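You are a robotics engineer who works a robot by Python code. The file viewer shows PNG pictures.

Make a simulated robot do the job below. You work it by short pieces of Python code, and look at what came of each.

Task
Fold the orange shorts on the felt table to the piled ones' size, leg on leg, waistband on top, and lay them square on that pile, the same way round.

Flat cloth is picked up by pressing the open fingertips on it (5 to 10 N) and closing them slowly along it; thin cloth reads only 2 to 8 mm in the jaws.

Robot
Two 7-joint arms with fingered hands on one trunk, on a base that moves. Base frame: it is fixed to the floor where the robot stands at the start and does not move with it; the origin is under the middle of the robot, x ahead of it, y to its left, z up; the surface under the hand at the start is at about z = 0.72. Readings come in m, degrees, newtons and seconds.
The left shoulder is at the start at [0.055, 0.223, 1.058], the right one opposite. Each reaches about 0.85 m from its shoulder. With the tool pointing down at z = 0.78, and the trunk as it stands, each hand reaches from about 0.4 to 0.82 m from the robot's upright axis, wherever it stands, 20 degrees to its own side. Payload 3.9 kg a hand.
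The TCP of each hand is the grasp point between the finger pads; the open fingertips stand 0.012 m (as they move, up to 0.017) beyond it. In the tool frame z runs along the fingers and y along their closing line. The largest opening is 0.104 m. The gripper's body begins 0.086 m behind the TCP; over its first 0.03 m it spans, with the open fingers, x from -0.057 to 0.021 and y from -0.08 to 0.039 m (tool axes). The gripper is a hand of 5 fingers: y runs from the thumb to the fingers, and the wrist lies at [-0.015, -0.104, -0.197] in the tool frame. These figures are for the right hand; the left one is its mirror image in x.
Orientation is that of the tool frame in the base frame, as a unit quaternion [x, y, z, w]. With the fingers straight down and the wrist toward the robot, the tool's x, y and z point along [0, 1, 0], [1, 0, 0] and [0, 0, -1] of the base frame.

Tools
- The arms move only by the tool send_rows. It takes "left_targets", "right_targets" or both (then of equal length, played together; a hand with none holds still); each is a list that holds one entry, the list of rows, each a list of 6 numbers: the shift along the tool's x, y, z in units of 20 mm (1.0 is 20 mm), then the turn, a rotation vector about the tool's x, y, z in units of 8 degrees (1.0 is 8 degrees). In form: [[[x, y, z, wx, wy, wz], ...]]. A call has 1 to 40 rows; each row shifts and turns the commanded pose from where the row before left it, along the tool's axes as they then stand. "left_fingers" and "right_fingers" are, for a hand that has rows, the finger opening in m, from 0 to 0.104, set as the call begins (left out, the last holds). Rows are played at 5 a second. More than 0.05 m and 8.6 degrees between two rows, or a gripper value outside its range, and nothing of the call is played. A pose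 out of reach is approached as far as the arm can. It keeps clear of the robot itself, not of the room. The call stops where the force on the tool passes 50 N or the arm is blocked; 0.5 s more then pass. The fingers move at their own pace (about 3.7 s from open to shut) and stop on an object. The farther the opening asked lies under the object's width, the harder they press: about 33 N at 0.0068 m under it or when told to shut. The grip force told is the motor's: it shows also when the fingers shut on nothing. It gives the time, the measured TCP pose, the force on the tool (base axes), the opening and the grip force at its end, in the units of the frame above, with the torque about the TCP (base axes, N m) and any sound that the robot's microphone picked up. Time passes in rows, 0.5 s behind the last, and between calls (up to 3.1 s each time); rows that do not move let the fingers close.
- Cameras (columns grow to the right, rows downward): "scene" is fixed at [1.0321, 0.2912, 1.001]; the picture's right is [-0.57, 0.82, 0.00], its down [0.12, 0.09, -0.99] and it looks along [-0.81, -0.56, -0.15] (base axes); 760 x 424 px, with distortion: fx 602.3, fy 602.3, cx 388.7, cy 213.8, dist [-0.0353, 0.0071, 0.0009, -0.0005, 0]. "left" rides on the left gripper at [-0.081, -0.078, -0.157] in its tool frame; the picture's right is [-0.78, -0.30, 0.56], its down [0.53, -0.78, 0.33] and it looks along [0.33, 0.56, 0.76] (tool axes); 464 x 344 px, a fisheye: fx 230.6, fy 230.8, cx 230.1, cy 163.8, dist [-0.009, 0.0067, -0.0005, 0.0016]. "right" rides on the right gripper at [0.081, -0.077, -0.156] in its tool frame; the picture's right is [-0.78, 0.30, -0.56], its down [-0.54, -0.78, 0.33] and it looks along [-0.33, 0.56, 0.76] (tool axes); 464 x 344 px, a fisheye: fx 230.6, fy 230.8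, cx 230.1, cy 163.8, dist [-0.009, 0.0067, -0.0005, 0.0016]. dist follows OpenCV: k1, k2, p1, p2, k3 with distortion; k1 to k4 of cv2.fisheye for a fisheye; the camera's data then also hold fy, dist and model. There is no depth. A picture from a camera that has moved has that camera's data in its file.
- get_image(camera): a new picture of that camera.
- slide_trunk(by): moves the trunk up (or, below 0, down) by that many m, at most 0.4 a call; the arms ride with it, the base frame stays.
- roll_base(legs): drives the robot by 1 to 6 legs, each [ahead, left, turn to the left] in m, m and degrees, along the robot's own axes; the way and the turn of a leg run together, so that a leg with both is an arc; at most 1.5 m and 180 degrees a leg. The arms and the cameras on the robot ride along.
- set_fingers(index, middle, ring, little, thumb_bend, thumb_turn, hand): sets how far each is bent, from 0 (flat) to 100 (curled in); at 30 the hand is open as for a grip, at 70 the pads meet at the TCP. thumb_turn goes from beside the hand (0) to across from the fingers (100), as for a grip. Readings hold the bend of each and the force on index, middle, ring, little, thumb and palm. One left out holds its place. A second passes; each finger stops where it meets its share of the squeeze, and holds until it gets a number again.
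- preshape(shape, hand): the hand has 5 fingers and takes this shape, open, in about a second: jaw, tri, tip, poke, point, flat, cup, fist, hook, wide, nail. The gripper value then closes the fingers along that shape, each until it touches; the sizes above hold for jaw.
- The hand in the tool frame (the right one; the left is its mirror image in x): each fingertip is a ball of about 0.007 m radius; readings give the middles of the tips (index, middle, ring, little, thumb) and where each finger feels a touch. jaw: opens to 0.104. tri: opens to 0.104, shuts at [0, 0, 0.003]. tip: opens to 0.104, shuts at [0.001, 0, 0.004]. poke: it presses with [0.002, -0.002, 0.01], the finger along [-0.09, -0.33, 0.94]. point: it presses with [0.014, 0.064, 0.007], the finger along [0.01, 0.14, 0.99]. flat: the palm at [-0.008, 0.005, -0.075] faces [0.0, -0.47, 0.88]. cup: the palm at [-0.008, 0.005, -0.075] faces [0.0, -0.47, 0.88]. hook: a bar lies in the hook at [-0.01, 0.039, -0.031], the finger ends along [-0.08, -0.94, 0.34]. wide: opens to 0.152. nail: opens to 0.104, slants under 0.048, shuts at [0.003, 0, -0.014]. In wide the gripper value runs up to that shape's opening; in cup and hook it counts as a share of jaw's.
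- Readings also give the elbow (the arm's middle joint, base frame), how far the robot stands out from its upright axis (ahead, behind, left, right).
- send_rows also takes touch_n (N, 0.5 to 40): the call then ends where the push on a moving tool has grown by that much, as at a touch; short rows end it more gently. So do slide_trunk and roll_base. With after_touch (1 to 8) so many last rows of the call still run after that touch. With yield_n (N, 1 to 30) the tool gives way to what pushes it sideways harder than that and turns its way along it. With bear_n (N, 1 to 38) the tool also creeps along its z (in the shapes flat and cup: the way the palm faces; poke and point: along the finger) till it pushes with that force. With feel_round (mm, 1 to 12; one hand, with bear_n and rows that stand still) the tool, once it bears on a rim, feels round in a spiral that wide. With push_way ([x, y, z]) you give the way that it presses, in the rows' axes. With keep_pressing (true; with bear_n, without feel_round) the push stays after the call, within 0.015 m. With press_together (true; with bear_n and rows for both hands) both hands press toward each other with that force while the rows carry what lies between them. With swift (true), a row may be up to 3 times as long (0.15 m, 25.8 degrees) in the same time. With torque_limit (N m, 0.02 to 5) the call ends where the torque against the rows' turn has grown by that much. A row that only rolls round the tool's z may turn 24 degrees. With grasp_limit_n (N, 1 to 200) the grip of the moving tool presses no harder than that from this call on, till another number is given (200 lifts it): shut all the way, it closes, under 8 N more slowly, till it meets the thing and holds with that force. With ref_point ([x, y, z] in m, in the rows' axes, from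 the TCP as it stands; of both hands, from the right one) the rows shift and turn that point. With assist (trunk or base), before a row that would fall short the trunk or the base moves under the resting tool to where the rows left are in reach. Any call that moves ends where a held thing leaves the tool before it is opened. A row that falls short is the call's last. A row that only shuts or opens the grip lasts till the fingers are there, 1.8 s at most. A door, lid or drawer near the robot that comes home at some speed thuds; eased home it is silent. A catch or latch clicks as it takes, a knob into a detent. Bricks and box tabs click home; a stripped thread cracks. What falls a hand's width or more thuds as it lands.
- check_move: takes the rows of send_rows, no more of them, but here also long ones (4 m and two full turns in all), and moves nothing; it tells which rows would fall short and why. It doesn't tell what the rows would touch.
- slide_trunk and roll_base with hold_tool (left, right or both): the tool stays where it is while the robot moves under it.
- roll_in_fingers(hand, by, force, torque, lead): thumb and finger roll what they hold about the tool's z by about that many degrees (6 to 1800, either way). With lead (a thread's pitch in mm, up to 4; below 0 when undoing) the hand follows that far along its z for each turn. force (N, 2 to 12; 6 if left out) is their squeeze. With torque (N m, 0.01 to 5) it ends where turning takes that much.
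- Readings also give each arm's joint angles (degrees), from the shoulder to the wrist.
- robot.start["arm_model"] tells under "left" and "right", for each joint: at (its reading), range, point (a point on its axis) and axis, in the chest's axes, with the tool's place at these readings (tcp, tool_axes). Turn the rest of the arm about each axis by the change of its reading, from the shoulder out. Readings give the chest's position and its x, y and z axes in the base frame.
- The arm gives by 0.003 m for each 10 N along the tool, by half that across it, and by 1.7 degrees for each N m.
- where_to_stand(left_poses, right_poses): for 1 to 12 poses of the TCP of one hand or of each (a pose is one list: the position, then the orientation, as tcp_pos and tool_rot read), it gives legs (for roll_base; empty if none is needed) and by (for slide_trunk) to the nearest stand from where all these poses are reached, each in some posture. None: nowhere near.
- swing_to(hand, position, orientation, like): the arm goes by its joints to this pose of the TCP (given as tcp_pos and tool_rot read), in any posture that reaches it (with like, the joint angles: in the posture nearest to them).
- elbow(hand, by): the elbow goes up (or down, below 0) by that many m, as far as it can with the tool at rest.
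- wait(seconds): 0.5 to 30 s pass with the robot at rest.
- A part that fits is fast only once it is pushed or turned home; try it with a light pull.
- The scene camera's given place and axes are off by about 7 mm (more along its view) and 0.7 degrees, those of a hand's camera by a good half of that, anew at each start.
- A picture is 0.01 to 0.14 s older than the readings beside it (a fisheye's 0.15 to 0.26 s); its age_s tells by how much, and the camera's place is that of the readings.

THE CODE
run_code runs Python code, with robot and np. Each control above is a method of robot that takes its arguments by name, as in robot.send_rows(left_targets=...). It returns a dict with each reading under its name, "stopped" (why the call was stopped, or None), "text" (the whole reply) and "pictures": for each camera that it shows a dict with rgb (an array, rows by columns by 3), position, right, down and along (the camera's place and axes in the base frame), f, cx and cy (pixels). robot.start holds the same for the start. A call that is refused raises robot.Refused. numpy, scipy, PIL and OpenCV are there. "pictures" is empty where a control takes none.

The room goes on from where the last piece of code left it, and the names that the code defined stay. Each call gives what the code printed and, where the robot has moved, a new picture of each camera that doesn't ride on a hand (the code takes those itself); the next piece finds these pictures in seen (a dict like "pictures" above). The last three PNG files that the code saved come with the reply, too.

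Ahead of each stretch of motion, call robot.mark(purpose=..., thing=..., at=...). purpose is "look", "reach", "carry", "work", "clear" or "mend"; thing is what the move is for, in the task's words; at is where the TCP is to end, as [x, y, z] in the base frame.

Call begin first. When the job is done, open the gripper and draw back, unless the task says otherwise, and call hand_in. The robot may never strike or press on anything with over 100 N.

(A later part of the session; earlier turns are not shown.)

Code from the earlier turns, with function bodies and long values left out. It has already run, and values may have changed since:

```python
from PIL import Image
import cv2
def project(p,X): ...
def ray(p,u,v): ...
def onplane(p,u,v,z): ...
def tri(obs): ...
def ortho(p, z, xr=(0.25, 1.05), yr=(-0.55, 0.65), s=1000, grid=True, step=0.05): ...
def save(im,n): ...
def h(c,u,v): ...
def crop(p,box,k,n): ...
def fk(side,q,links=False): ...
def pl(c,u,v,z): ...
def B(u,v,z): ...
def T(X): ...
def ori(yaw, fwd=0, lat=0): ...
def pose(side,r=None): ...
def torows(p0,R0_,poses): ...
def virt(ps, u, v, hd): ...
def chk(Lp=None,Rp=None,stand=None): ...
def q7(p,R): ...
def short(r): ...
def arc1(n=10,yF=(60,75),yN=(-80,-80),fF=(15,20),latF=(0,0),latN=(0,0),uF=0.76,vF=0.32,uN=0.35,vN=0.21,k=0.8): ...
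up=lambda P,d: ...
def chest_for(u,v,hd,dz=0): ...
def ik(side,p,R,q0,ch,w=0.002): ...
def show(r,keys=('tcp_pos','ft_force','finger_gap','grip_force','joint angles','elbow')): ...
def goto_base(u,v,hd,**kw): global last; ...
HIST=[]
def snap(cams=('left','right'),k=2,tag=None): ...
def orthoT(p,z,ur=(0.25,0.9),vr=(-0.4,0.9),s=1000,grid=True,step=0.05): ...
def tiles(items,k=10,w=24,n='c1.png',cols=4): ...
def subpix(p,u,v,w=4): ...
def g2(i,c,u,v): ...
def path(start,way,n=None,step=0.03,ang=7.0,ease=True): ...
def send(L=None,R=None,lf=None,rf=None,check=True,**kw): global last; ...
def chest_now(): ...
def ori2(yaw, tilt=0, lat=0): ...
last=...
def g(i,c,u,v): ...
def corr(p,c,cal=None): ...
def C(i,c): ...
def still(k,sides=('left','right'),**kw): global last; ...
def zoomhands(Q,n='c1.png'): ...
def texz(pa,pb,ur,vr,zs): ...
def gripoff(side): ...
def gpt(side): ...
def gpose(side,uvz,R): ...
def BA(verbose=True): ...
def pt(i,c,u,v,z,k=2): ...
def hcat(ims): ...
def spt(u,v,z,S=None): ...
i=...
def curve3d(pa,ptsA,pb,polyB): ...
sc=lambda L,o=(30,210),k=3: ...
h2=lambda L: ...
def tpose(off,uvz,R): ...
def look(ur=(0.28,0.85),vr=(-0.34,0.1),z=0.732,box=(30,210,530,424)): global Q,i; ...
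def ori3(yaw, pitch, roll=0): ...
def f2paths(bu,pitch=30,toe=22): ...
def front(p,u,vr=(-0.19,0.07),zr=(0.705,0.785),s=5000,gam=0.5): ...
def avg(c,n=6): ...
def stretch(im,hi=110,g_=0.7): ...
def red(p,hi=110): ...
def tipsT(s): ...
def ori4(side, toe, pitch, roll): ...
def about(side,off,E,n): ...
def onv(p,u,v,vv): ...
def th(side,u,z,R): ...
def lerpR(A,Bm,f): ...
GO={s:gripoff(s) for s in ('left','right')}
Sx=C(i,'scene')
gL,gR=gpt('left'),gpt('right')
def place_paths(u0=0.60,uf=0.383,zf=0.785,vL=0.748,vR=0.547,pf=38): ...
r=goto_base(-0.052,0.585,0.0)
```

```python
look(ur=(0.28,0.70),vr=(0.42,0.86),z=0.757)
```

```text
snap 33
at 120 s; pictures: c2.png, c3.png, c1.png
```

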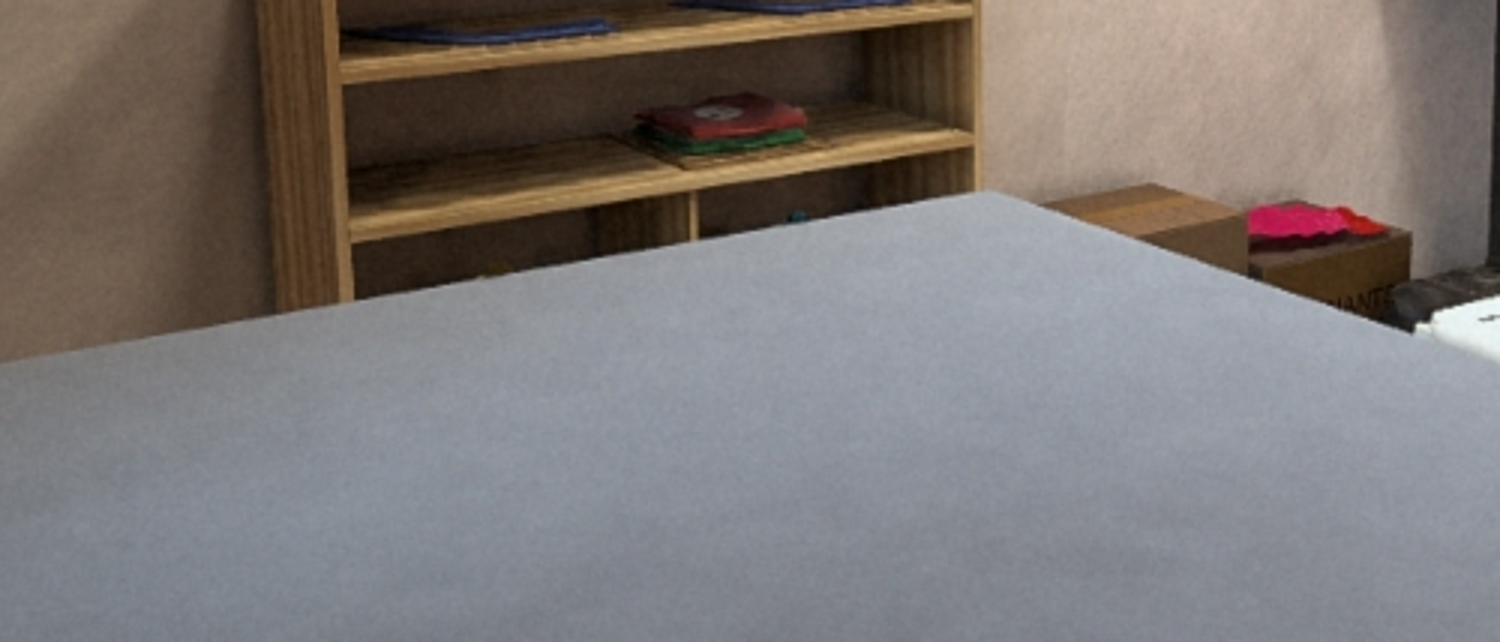

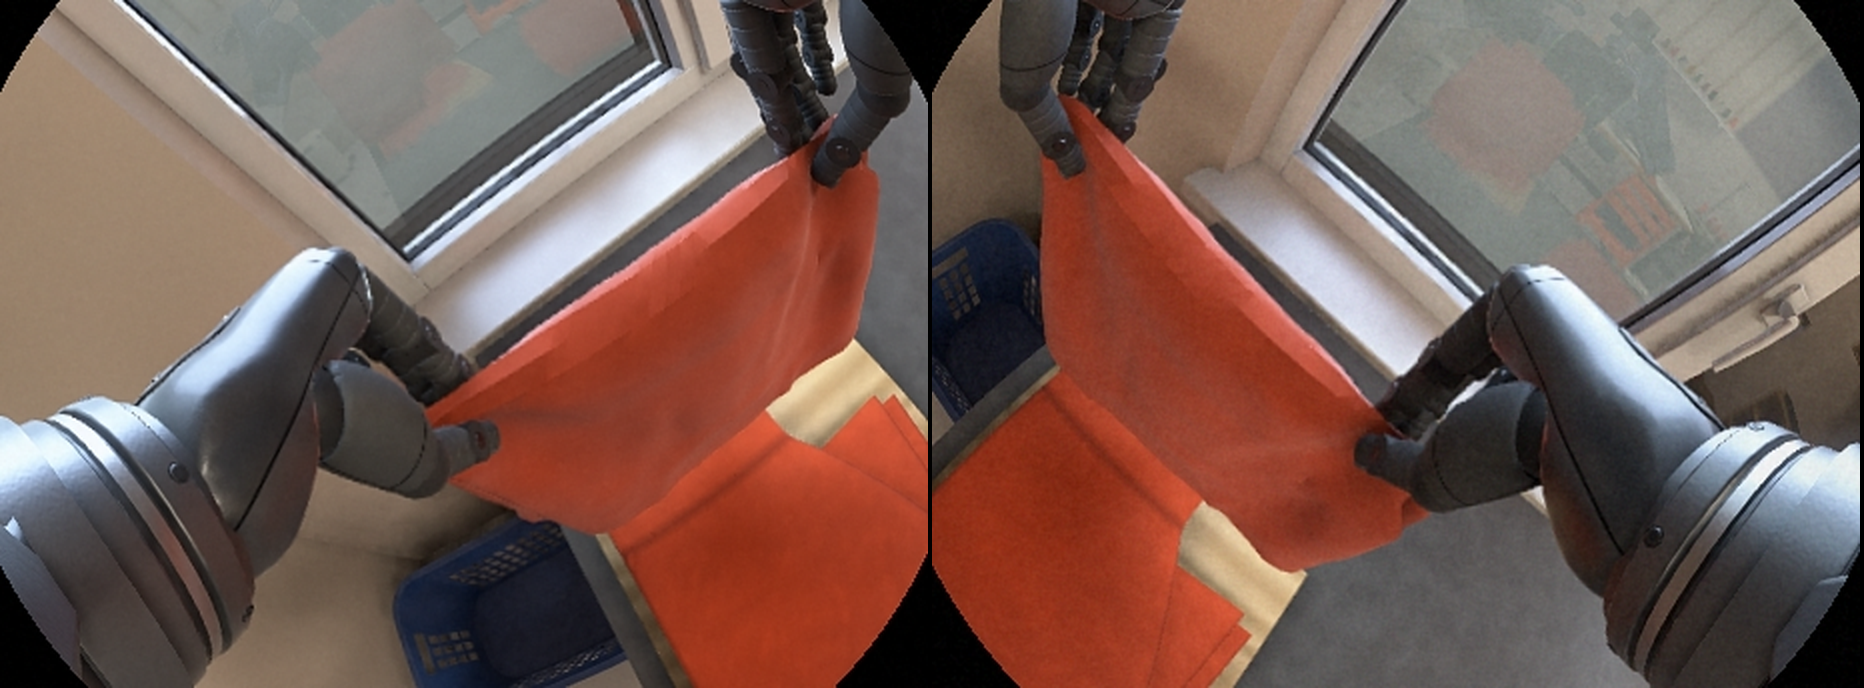

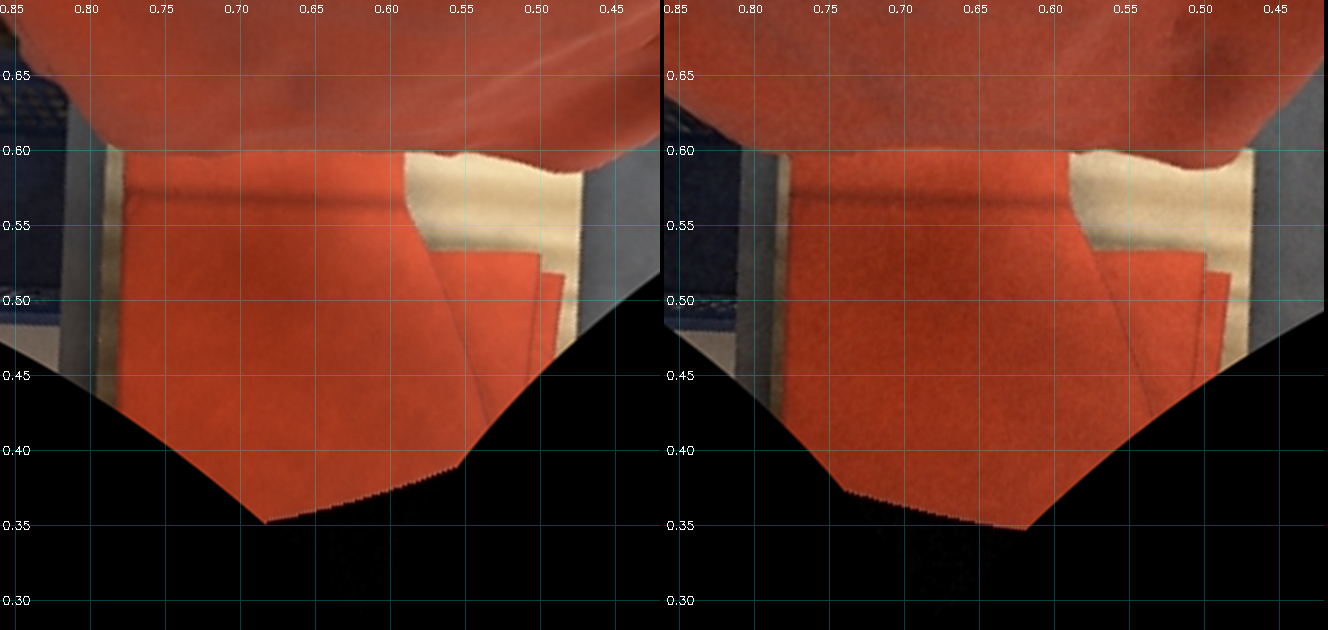

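```python
def PL(W):
    return ([gpose('left',(u+0.004,v,z),ori4('left',10,p,5)) for u,z,p,v in W],
            [gpose('right',(u-0.004,v-0.2003,z),ori4('right',12,p,5)) for u,z,p,v in W])
W1=[(0.600,0.985,9,0.750),(0.578,0.953,11,0.747),(0.540,0.934,14,0.747),(0.500,0.905,18,0.747)]
W2=[(0.462,0.868,24,0.748),(0.42,0.822,31,0.749),(0.383,0.785,38,0.750)]
Lw,Rw=PL(W1+W2)
print(short(chk(path(pose('left'),Lw,n=24),path(pose('right'),Rw,n=24))))
Lw,Rw=PL(W1)
robot.mark(purpose='carry',thing='folded orange shorts, onto the pile',at=[float(x) for x in PL(W2)[0][-1][0]])
r=send(path(pose('left'),Lw,n=14),path(pose('right'),Rw,n=14))
print(gpt('left'),gpt('right'))
look(ur=(0.28,0.70),vr=(0.42,0.86),z=0.757)
```

```text
every row is in reach
t 123.3 stopped None base [0.1081, 0.5775, -15.4] chest [0.1302, 0.5756, 1.0647]
left uvz [0.5073 0.746  0.9093] {'tcp_pos': [0.6933, 0.5773, 0.9093], 'ft_force': [-0.4, -1.0, -0.8], 'finger_gap': 0.0002, 'grip_force': 15.9, 'joint angles': [55.4, 36.6, -32.8, 119.7, 34.3, -82.6, 38.8], 'elbow': [0.475, 0.905, 0.886]}
right uvz [0.5028 0.5464 0.9108] {'tcp_pos': [0.6339, 0.3867, 0.9108], 'ft_force': [1.0, 1.8, -0.4], 'finger_gap': 0.0, 'grip_force': 15.8, 'joint angles': [76.3, 32.3, -62.2, 117.0, 31.9, -81.1, 61.6], 'elbow': [0.322, 0.125, 0.957]}
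[0.5035432  0.74788804 0.90453854] [0.49551784 0.54811237 0.90458173]
snap 34
at 123 s; pictures: scene, c2.png, c3.png, c1.png
```

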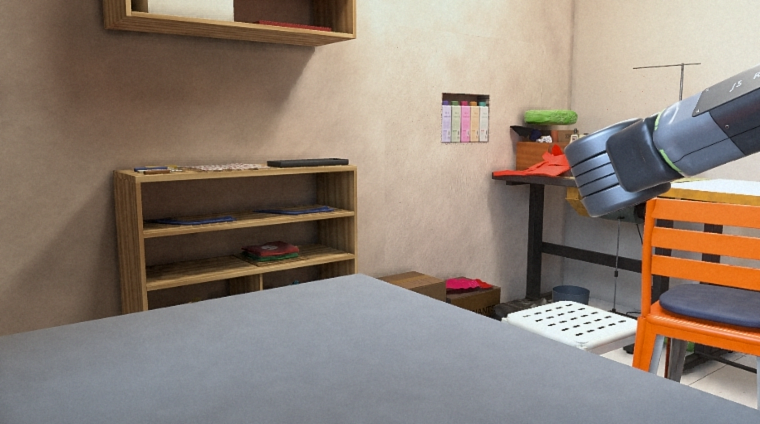

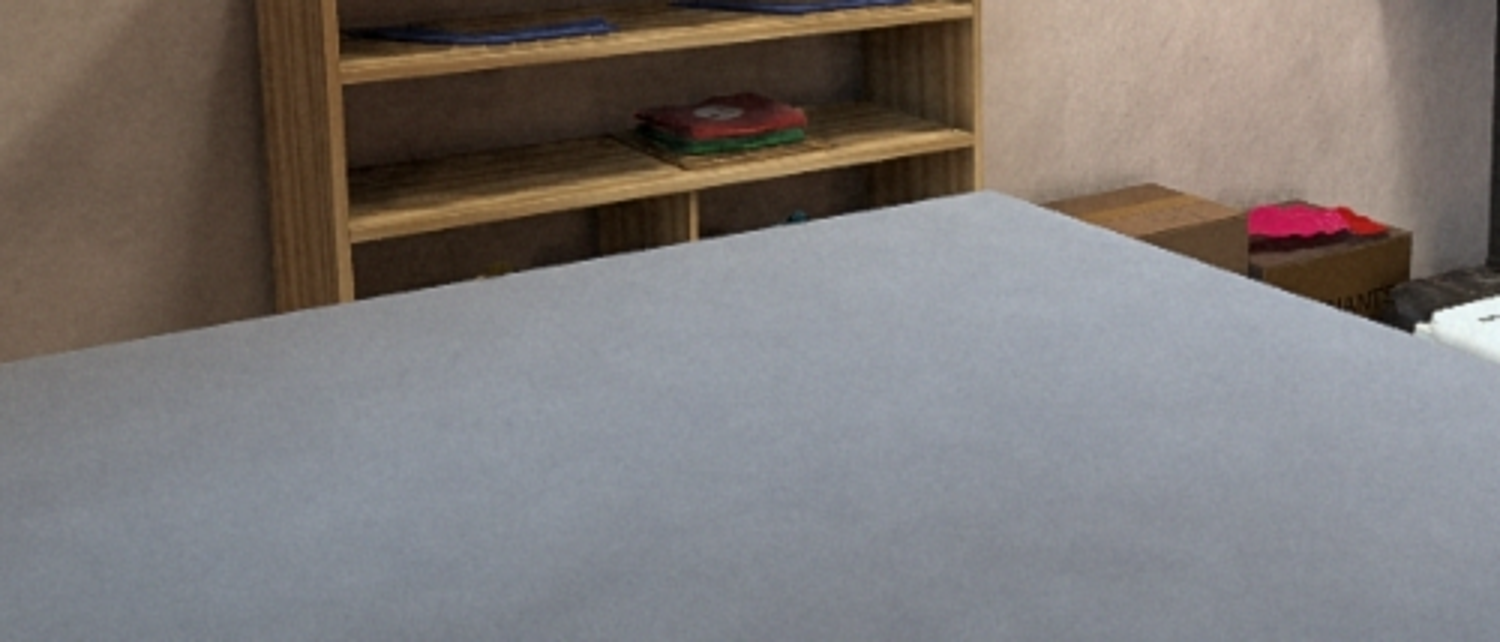

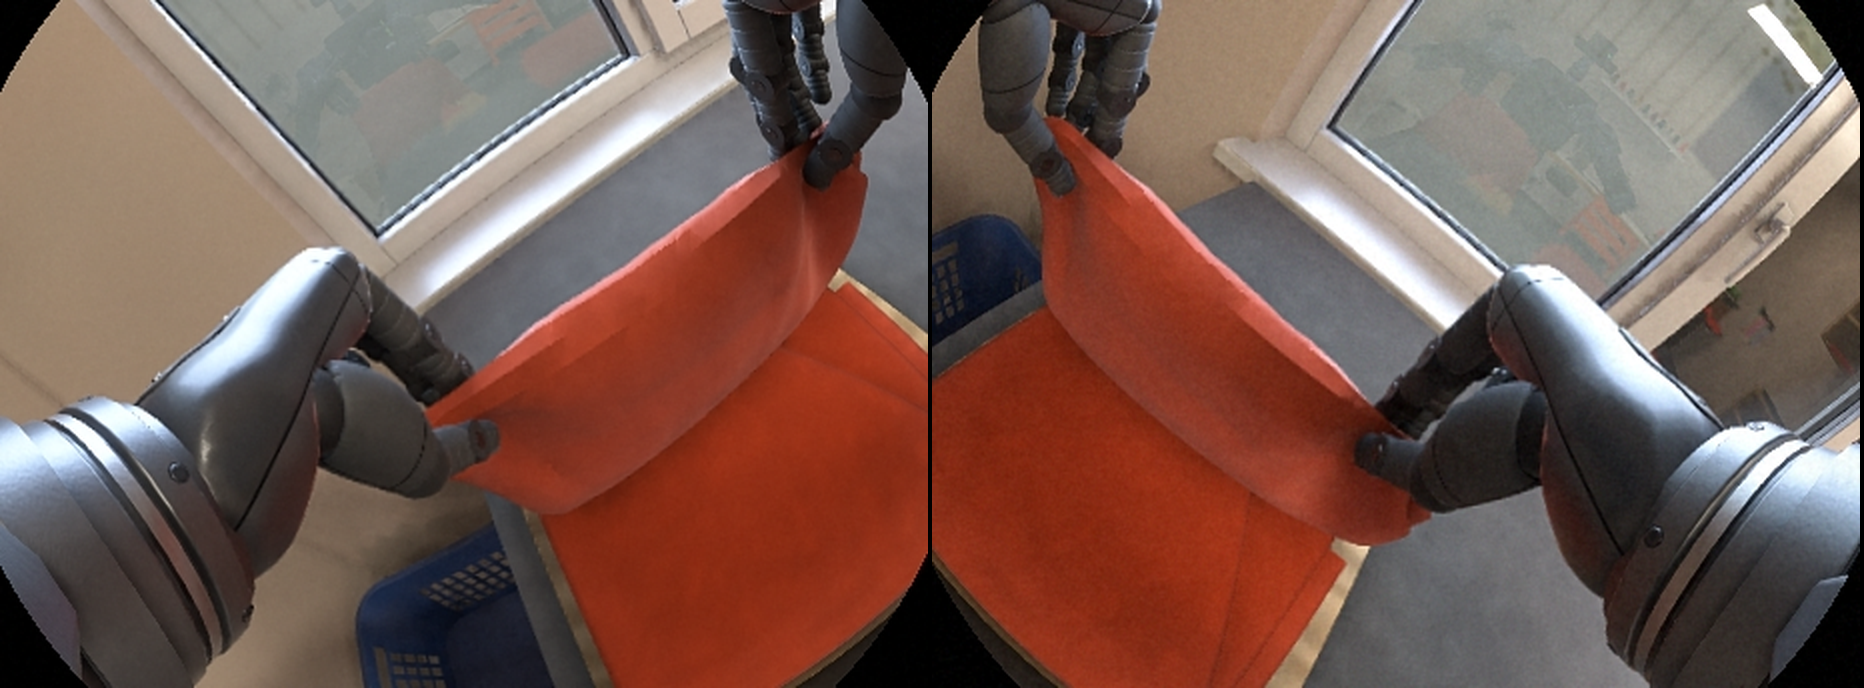

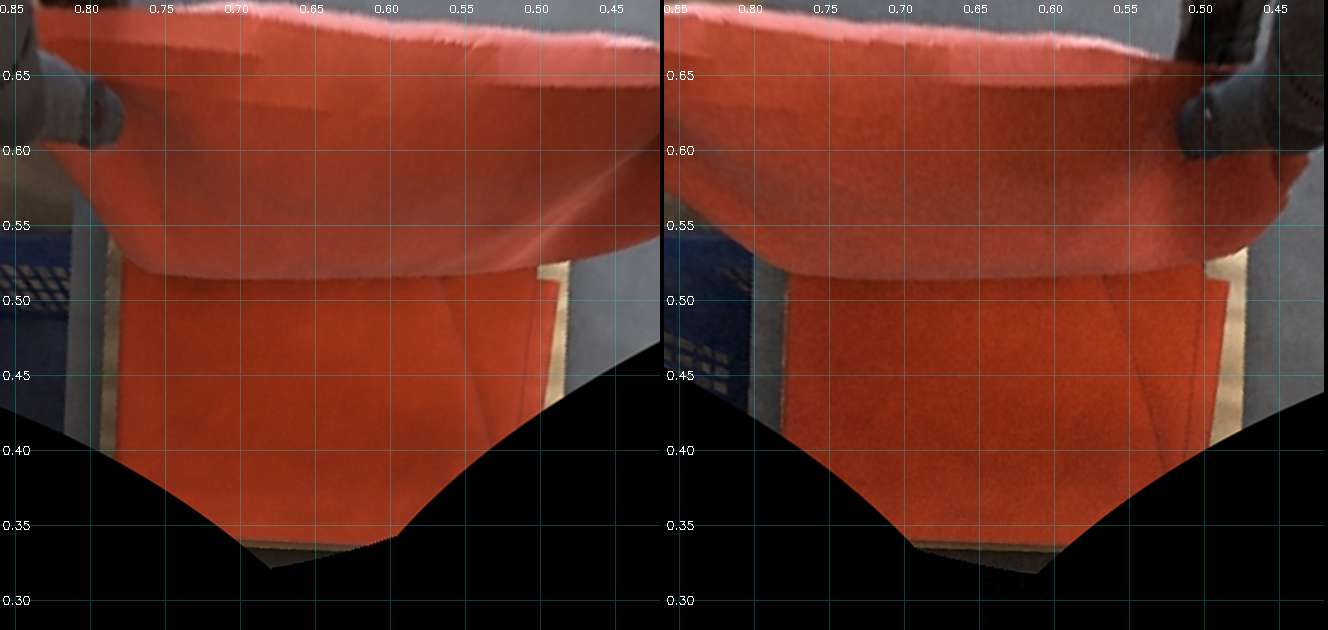

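```python
W2=[(0.462,0.868,24,0.749),(0.421,0.823,32,0.7505),(0.386,0.788,40,0.7515)]
Lw,Rw=PL(W2)
r=send(path(pose('left'),Lw,n=11),path(pose('right'),Rw,n=11))
print(gpt('left'),gpt('right'))
look(ur=(0.28,0.70),vr=(0.42,0.86),z=0.775)
```

```text
t 124.5 stopped stopped in row 3 (left hand): the arm was blocked (forearm on something outside); the commanded pose is now the measured one base [0.1081, 0.5774, -15.4] chest [0.1303, 0.5745, 1.0648]
left uvz [0.4989 0.7448 0.9023] {'tcp_pos': [0.6849, 0.5784, 0.9023], 'ft_force': [-0.1, 0.5, -0.8], 'finger_gap': 0.0002, 'grip_force': 16.6, 'joint angles': [52.5, 37.7, -32.5, 122.4, 32.2, -80.8, 39.9], 'elbow': [0.465, 0.913, 0.878]}
right uvz [0.4933 0.5467 0.9014] {'tcp_pos': [0.6249, 0.3895, 0.9014], 'ft_force': [0.7, 0.8, -0.1], 'finger_gap': 0.0, 'grip_force': 15.8, 'joint angles': [74.0, 33.0, -62.9, 119.9, 28.1, -81.0, 63.2], 'elbow': [0.315, 0.123, 0.948]}
[0.49530512 0.74660815 0.89742277] [0.48628601 0.54833821 0.89496968]
snap 35
at 125 s; pictures: scene, c2.png, c3.png, c1.png
```

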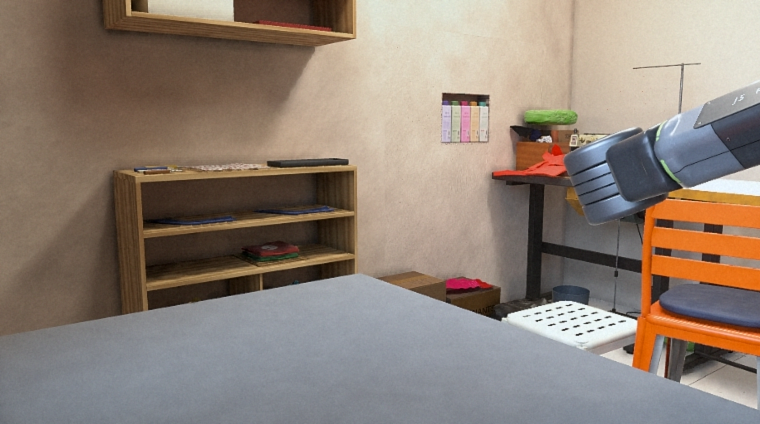

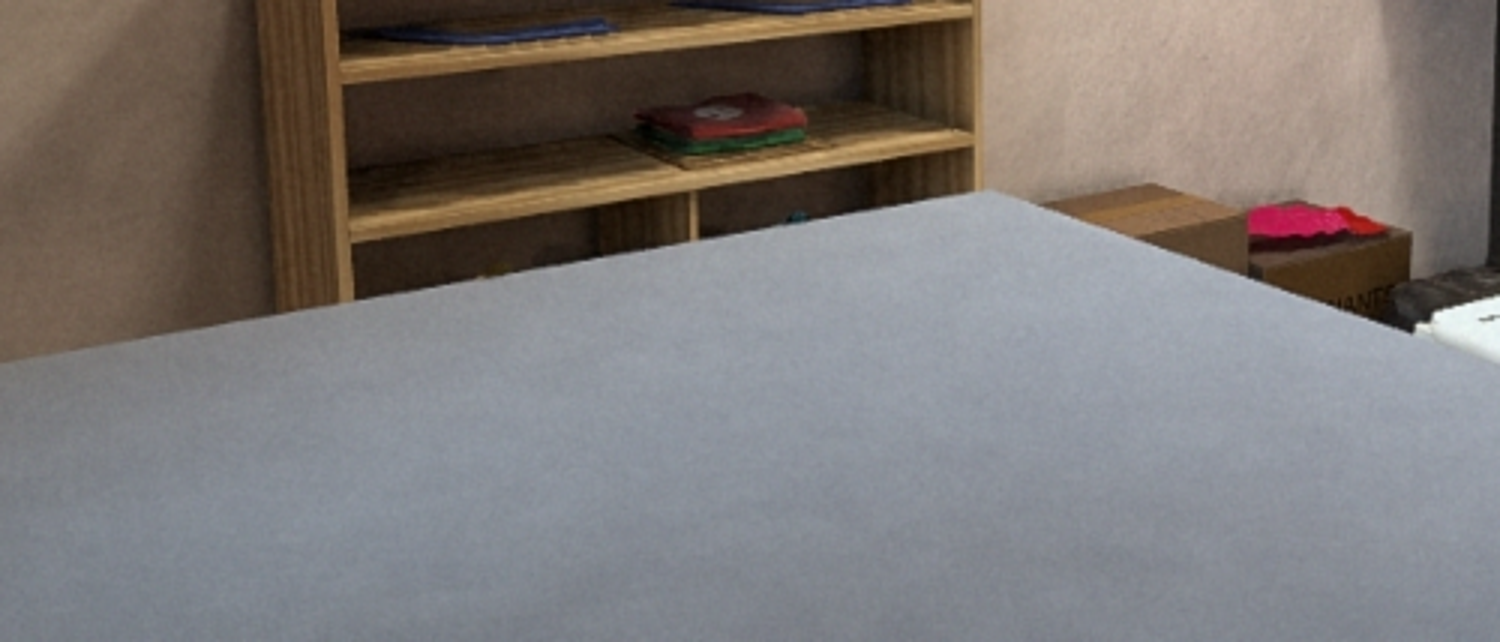

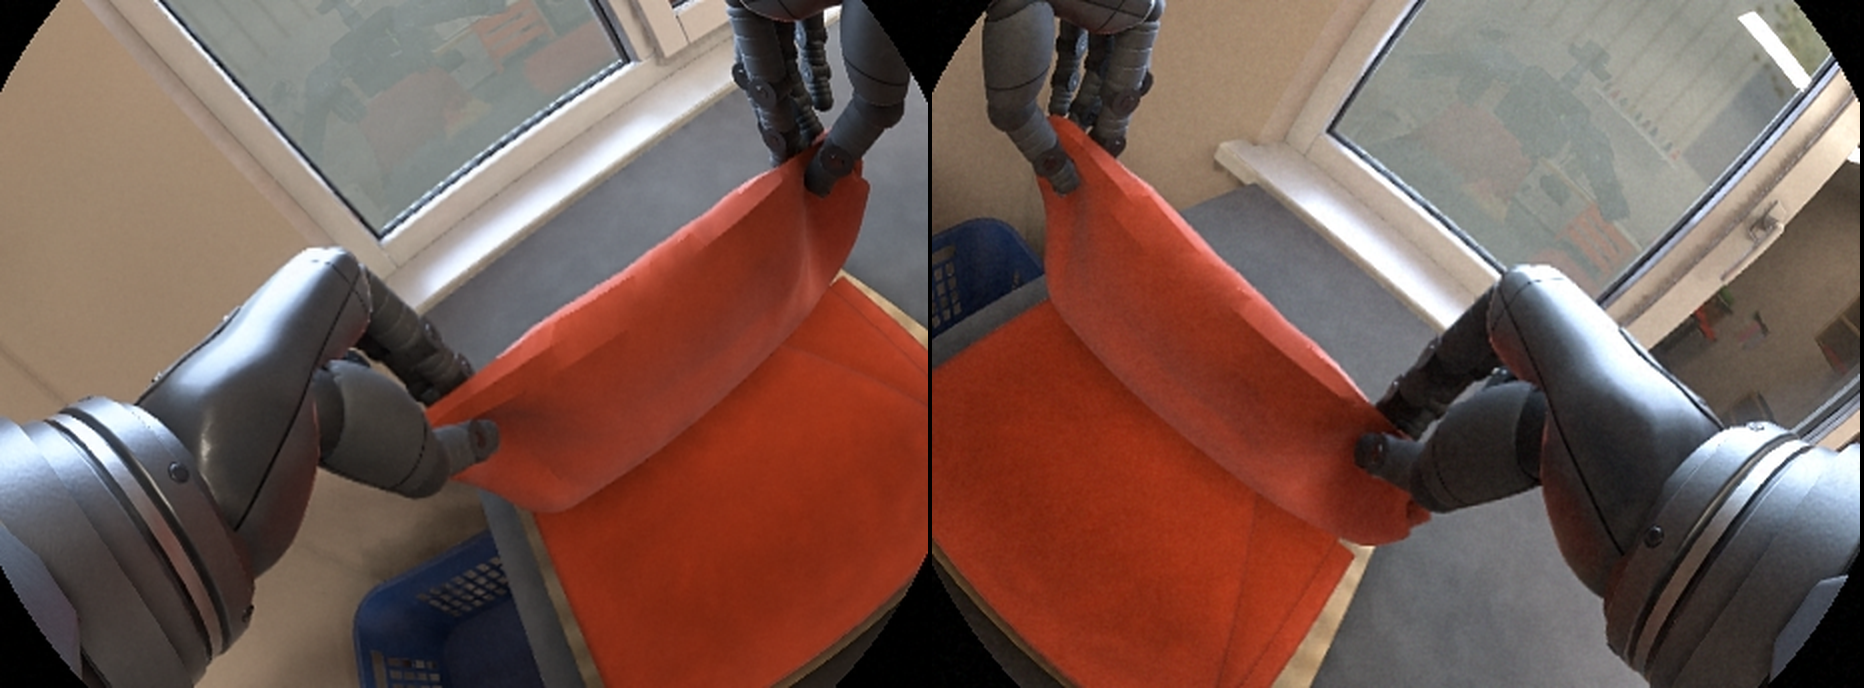

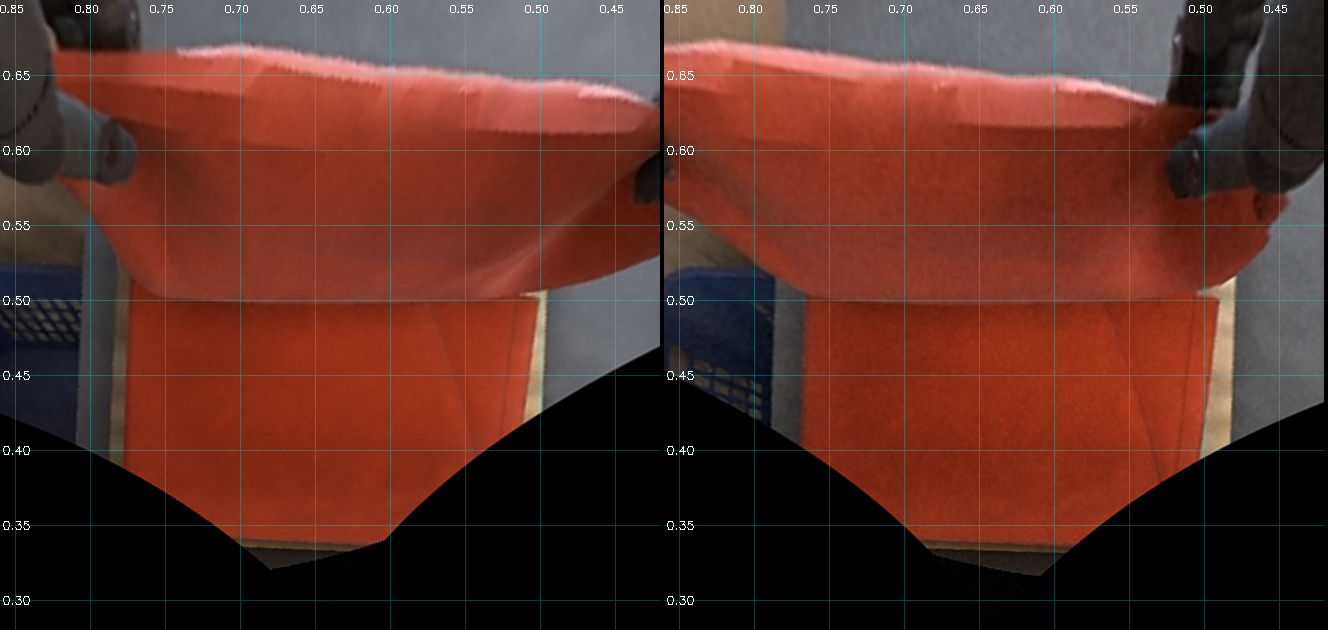

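```python
print(last['text'])
E=np.array(last['left_elbow']); print('elbow T',T(E))
for k,H in enumerate(HIST):
    for c in H:
        if c=='scene': continue
        p=H[c]
        out=[]
        for X in [E, B(0.2,1.1,0.85), B(0.2,1.1,0.4), B(0.2,1.1,0.0)]:
            d=X-np.array(p['position']); d/=np.linalg.norm(d)
            ang=np.degrees(np.arccos(d@np.array(p['along'])))
            uv=project(p,X)
            out.append((int(ang),np.round(uv).astype(int).tolist()) if ang<66 and 0<uv[0]<464 and 0<uv[1]<344 else None)
        if any(out): print(k,c,np.round(T(np.array(p['position'])),2),out)
```

```text
t: 124.5
left_tcp_pos: [0.6849, 0.5784, 0.9023]
left_tool_rot: [0.838, 0.517, 0.053, 0.167]
left_ft_force: [-0.1, 0.5, -0.8]
left_wrist_torque: [-0.1, -0.02, -0.09]
left_finger_gap: 0.0002
left_grip_force: 16.6
left_shape: jaw
left_bend: [67.0, 71.0, 72.0, 72.0, 65.0, 100.0]
left_finger forces: [0.1, 0.0, 0.0, 0.0, 0.0, 0.0]
left_fingertips: [[-0.004, 0.0058, 0.0052], [0.0106, 0.0038, 0.003], [0.0267, -0.0018, 0.0], [0.0428, 0.002, -0.0126], [-0.0016, -0.0141, 0.0032]]
left_joint angles: [52.5, 37.7, -32.5, 122.4, 32.2, -80.8, 39.9]
left_elbow: [0.465, 0.913, 0.878]
right_tcp_pos: [0.6249, 0.3895, 0.9014]
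right_tool_rot: [0.714, 0.677, 0.148, 0.096]
right_ft_force: [0.7, 0.8, -0.1]
right_wrist_torque: [-0.03, 0.14, 0.04]
right_finger_gap: 0.0
right_grip_force: 15.8
right_shape: jaw
right_bend: [69.0, 71.0, 72.0, 72.0, 66.0, 100.0]
right_finger forces: [0.0, 0.1, 0.0, 0.0, 0.0, 0.1]
right_fingertips: [[0.0026, 0.0039, 0.004], [-0.0113, 0.002, 0.0039], [-0.0274, -0.0003, 0.0003], [-0.043, 0.0024, -0.0116], [0.0036, -0.0149, 0.0048]]
right_joint angles: [74.0, 33.0, -62.9, 119.9, 28.1, -81.0, 63.2]
right_elbow: [0.315, 0.123, 0.948]
left joints allow a turn about the tool's z of: [220.0, -50.0]
right joints allow a turn about the tool's z of: [110.0, -220.0]
the left forearm leant on something, up to 50 N
trunk travel left (down, up): [-0.183, 0.209]
robot x, y, heading: [0.1081, 0.5774, -15.4]
stands out: [0.59, 0.42, 0.49, 0.46]
chest position: [0.1303, 0.5745, 1.0648]
chest axes: [[0.9516, -0.2634, -0.158], [0.2669, 0.9637, 0.0006], [0.1521, -0.0427, 0.9874]]
stops so far: 1
stopped in row 3 (left hand): the arm was blocked (forearm on something outside); the commanded pose is now the measured one
elbow T [0.19532978 1.0058033  0.878     ]
0 left [0.42 0.2  1.11] [(58, [63, 329]), (56, [63, 321]), (41, [157, 316]), (35, [210, 306])]
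1 left [0.49 0.33 1.11] [None, None, (44, [177, 334]), (38, [230, 318])]
3 right [0.62 0.26 0.96] [None, None, None, (54, [67, 20])]
4 right [0.62 0.26 0.96] [None, None, None, (54, [67, 20])]
5 right [0.63 0.25 0.86] [None, None, None, (51, [82, 20])]
6 right [0.64 0.25 0.86] [None, None, None, (51, [82, 20])]
7 right [0.63 0.28 0.87] [None, None, None, (54, [82, 4])]
8 right [0.62 0.25 0.87] [None, None, None, (53, [82, 6])]
9 right [0.62 0.25 0.87] [None, None, None, (53, [83, 5])]
10 right [0.63 0.14 1.03] [None, None, None, (46, [104, 27])]
12 right [ 0.63 -0.11  1.04] [None, None, None, (49, [112, 3])]
13 right [ 0.62 -0.04  1.11] [None, None, None, (50, [93, 14])]
14 right [ 0.63 -0.15  1.02] [None, None, None, (49, [110, 6])]
15 right [ 0.64 -0.33  0.87] [None, None, None, (42, [134, 21])]
16 right [ 0.62 -0.3   0.97] [None, None, None, (47, [128, 1])]
at 125 s; pictures: none, as the robot has not moved
```

```python
def rect(p,target,f=500,W=900,H=700,gam=0.7):
    pos=np.array(p['position']); a=target-pos; a/=np.linalg.norm(a)
    rt=np.cross(a,[0,0,1]); rt/=np.linalg.norm(rt); dn=np.cross(a,rt)
    X,Y=np.meshgrid(np.arange(W)-W/2,np.arange(H)-H/2)
    P=pos+a+X[...,None]/f*rt+Y[...,None]/f*dn
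    uv=project(p,P).astype(np.float32)
    im=cv2.remap(np.ascontiguousarray(p['rgb']),uv[...,0],uv[...,1],cv2.INTER_CUBIC)
    im=(255*(im/255.)**gam).astype(np.uint8)
    def pr(Q_):
        d=Q_-pos; return (int(W/2+f*(d@rt)/(d@a)),int(H/2+f*(d@dn)/(d@a)))
    return im,pr
ims=[]
for k,c in [(0,'left'),(1,'left')]:
    im,pr=rect(C(k,c),B(0.3,1.05,0.5))
    cv2.circle(im,pr(E),5,(0,255,0),2)
    ims.append(im)
save(hcat(ims),'c1.png')
save(hcat([np.array(Image.fromarray(HIST[k]['left']['rgb']).resize((928,688),Image.LANCZOS)) for k in (0,1)]),'c2.png')
save(hcat([np.array(Image.fromarray(HIST[k]['right']['rgb']).resize((928,688),Image.LANCZOS)) for k in (10,15)]),'c3.png')
```

```text
at 125 s; pictures: c1.png, c2.png, c3.png
```

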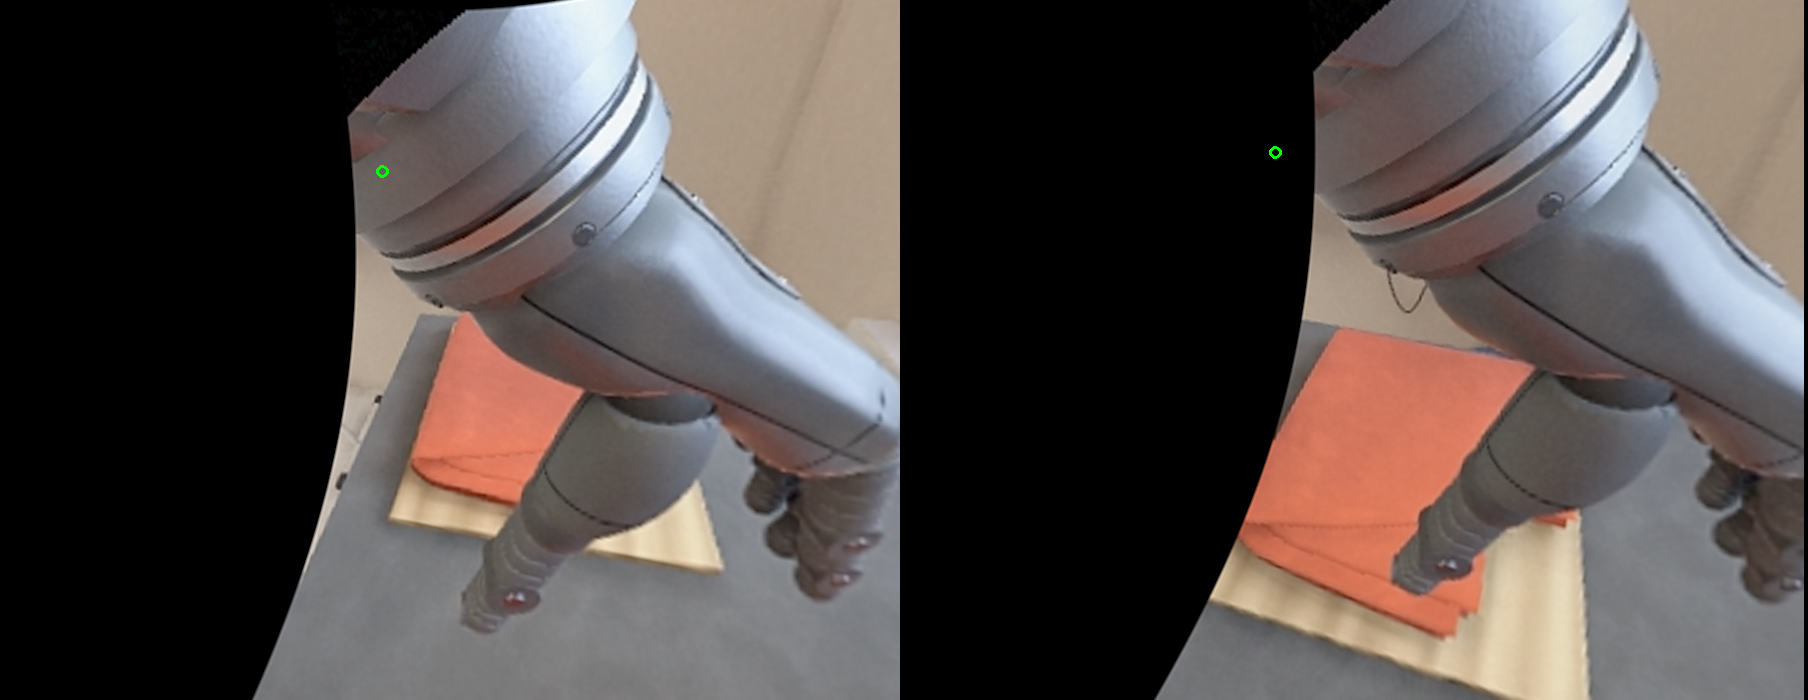

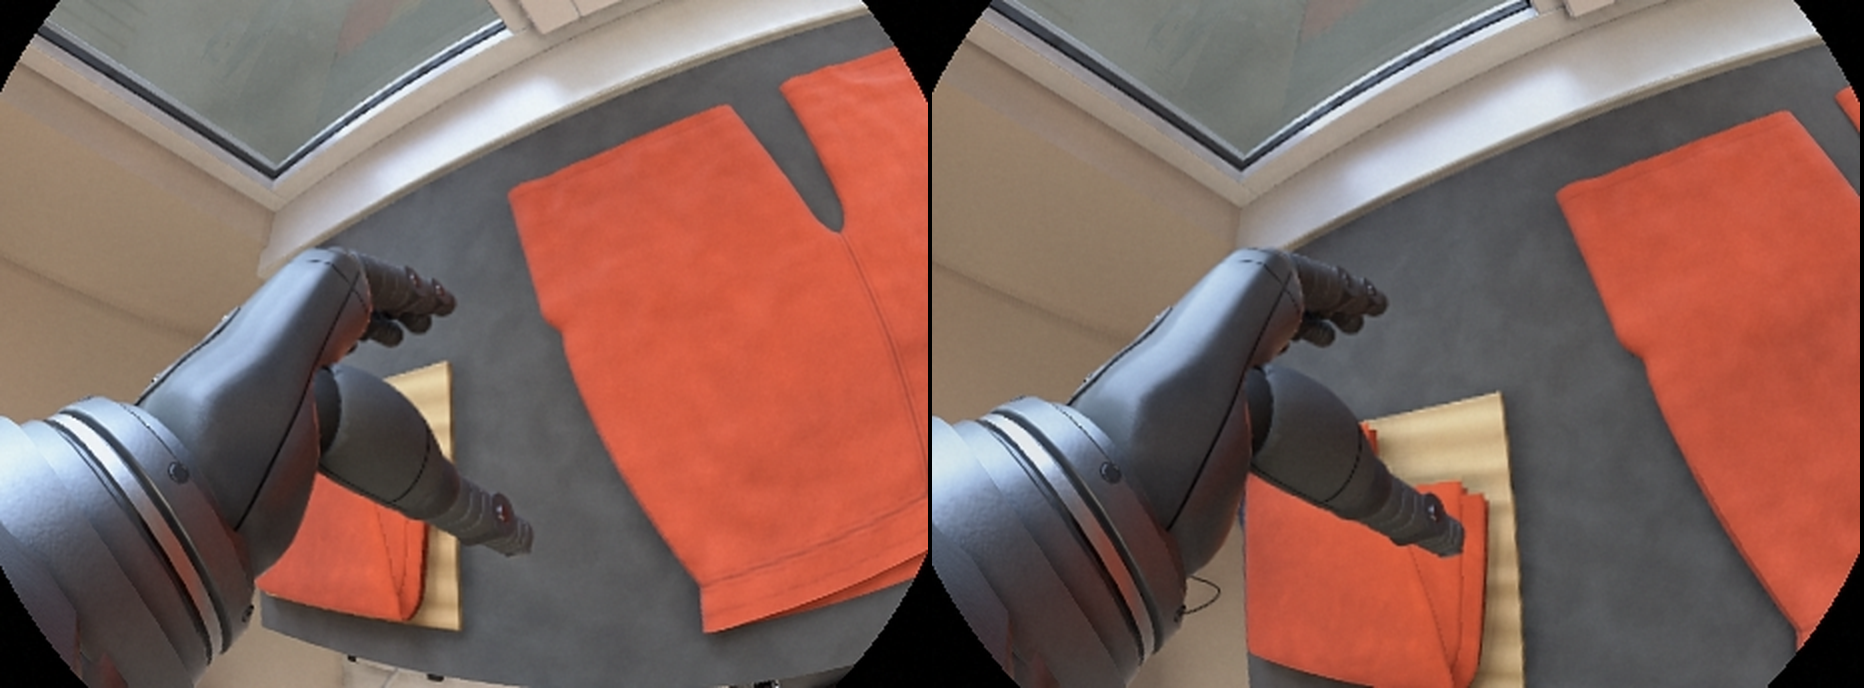

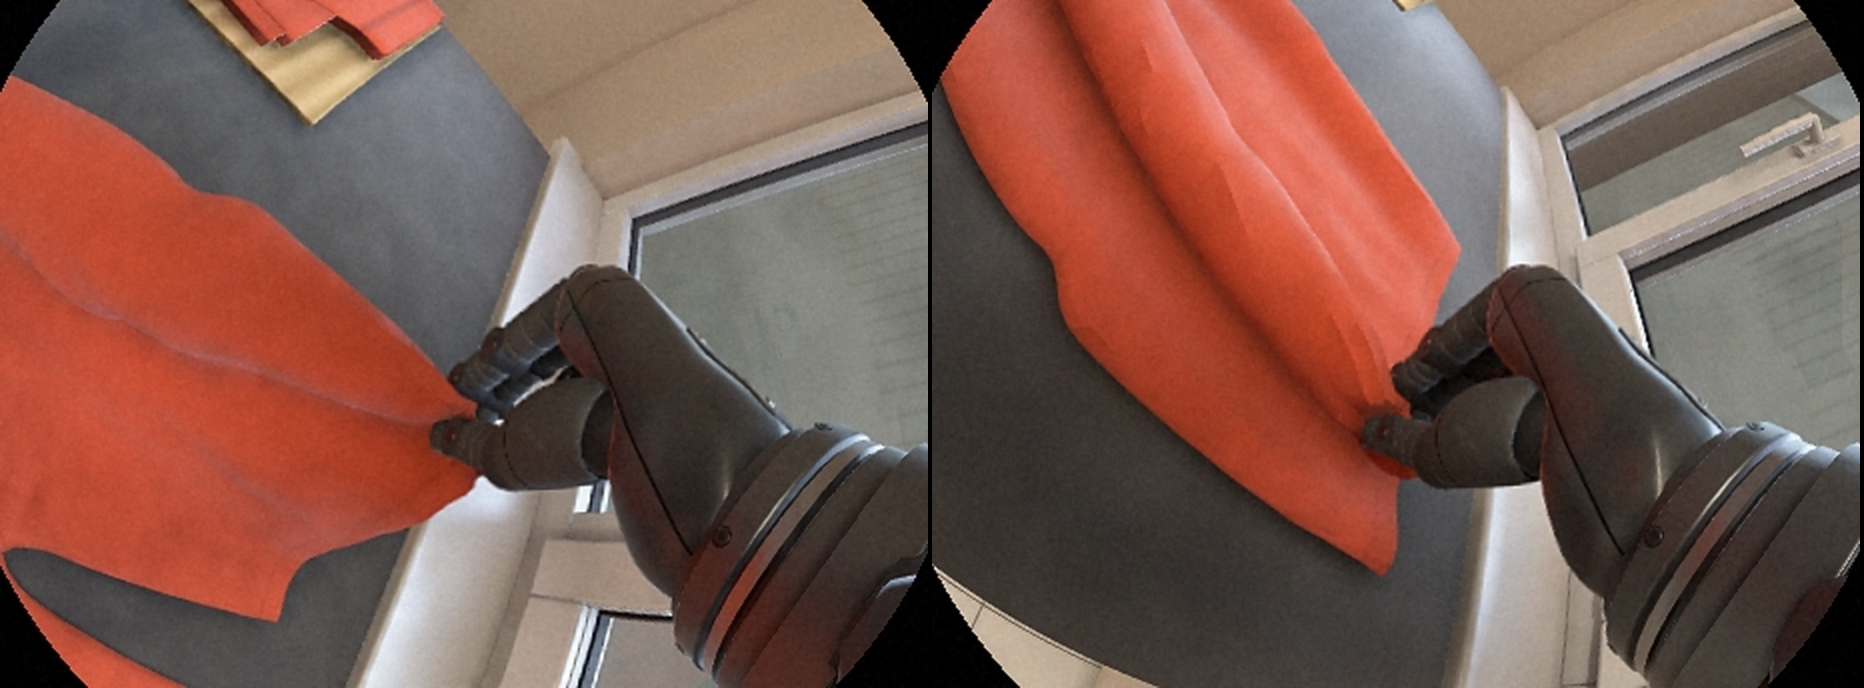

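```python
AM=robot.start['arm_model']
import json
print(json.dumps(AM['left'])[:2500])
Lw,Rw=PL(W2)
c=chk(path(pose('left'),Lw,n=11),path(pose('right'),Rw,n=11)); print(c.keys()); print(c['text'])
print([k for k in last.keys()])
```

```text
{"at": [90.32, 40.56, -61.99, 110.55, 57.26, -96.53, 59.59], "range": [[-66.0, 170.0], [-23.0, 147.0], [-147.0, 147.0], [2.0, 144.0], [-164.0, 164.0], [-115.0, 115.0], [-172.0, 172.0]], "point": [[0.0386, 0.1544, 0.0003], [0.0386, 0.2239, 0.0003], [0.1133, 0.2878, 0.0007], [0.299, 0.4235, 0.0113], [0.3431, 0.3481, 0.0575], [0.3982, 0.1721, 0.1484], [0.4378, 0.1721, 0.1102]], "axis": [[-0.0001, -1.0, 0.0008], [-0.0068, 0.0008, 1.0], [-0.7598, -0.6501, -0.0046], [0.3112, -0.3575, -0.8805], [-0.2678, 0.856, -0.4422], [-0.5987, -0.5075, -0.6197], [-0.7195, 0.0007, 0.6945]], "slides": [false, false, false, false, false, false, false], "tcp": [0.5323, 0.1569, -0.03], "tool_axes": [[-0.0005, 1.0, -0.0016], [0.9876, 0.0007, 0.1567], [0.1567, -0.0015, -0.9876]]}
dict_keys(['stopped', 'text', 'every row is in reach', 'left fingertips at the last pose, as now bent (base frame)', 'right fingertips at the last pose, as now bent (base frame)', 'pictures'])
every row is in reach
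left fingertips at the last pose, as now bent (base frame): [[0.587, 0.606, 0.794], [0.592, 0.62, 0.793], [0.595, 0.637, 0.791], [0.599, 0.654, 0.801], [0.574, 0.616, 0.782]]
right fingertips at the last pose, as now bent (base frame): [[0.528, 0.422, 0.797], [0.526, 0.41, 0.795], [0.522, 0.393, 0.795], [0.515, 0.377, 0.805], [0.513, 0.424, 0.785]]
['stopped', 'text', 't', 'left_tcp_pos', 'left_tool_rot', 'left_ft_force', 'left_wrist_torque', 'left_finger_gap', 'left_grip_force', 'left_shape', 'left_bend', 'left_finger forces', 'left_fingertips', 'left_joint angles', 'left_elbow', 'right_tcp_pos', 'right_tool_rot', 'right_ft_force', 'right_wrist_torque', 'right_finger_gap', 'right_grip_force', 'right_shape', 'right_bend', 'right_finger forces', 'right_fingertips', 'right_joint angles', 'right_elbow', "left joints allow a turn about the tool's z of", "right joints allow a turn about the tool's z of", 'the left forearm leant on something, up to 50 N', 'trunk travel left (down, up)', 'robot x, y, heading', 'stands out', 'chest position', 'chest axes', 'stops so far', 'stopped in row 3 (left hand)', 'pictures']
at 125 s; pictures: scene
```

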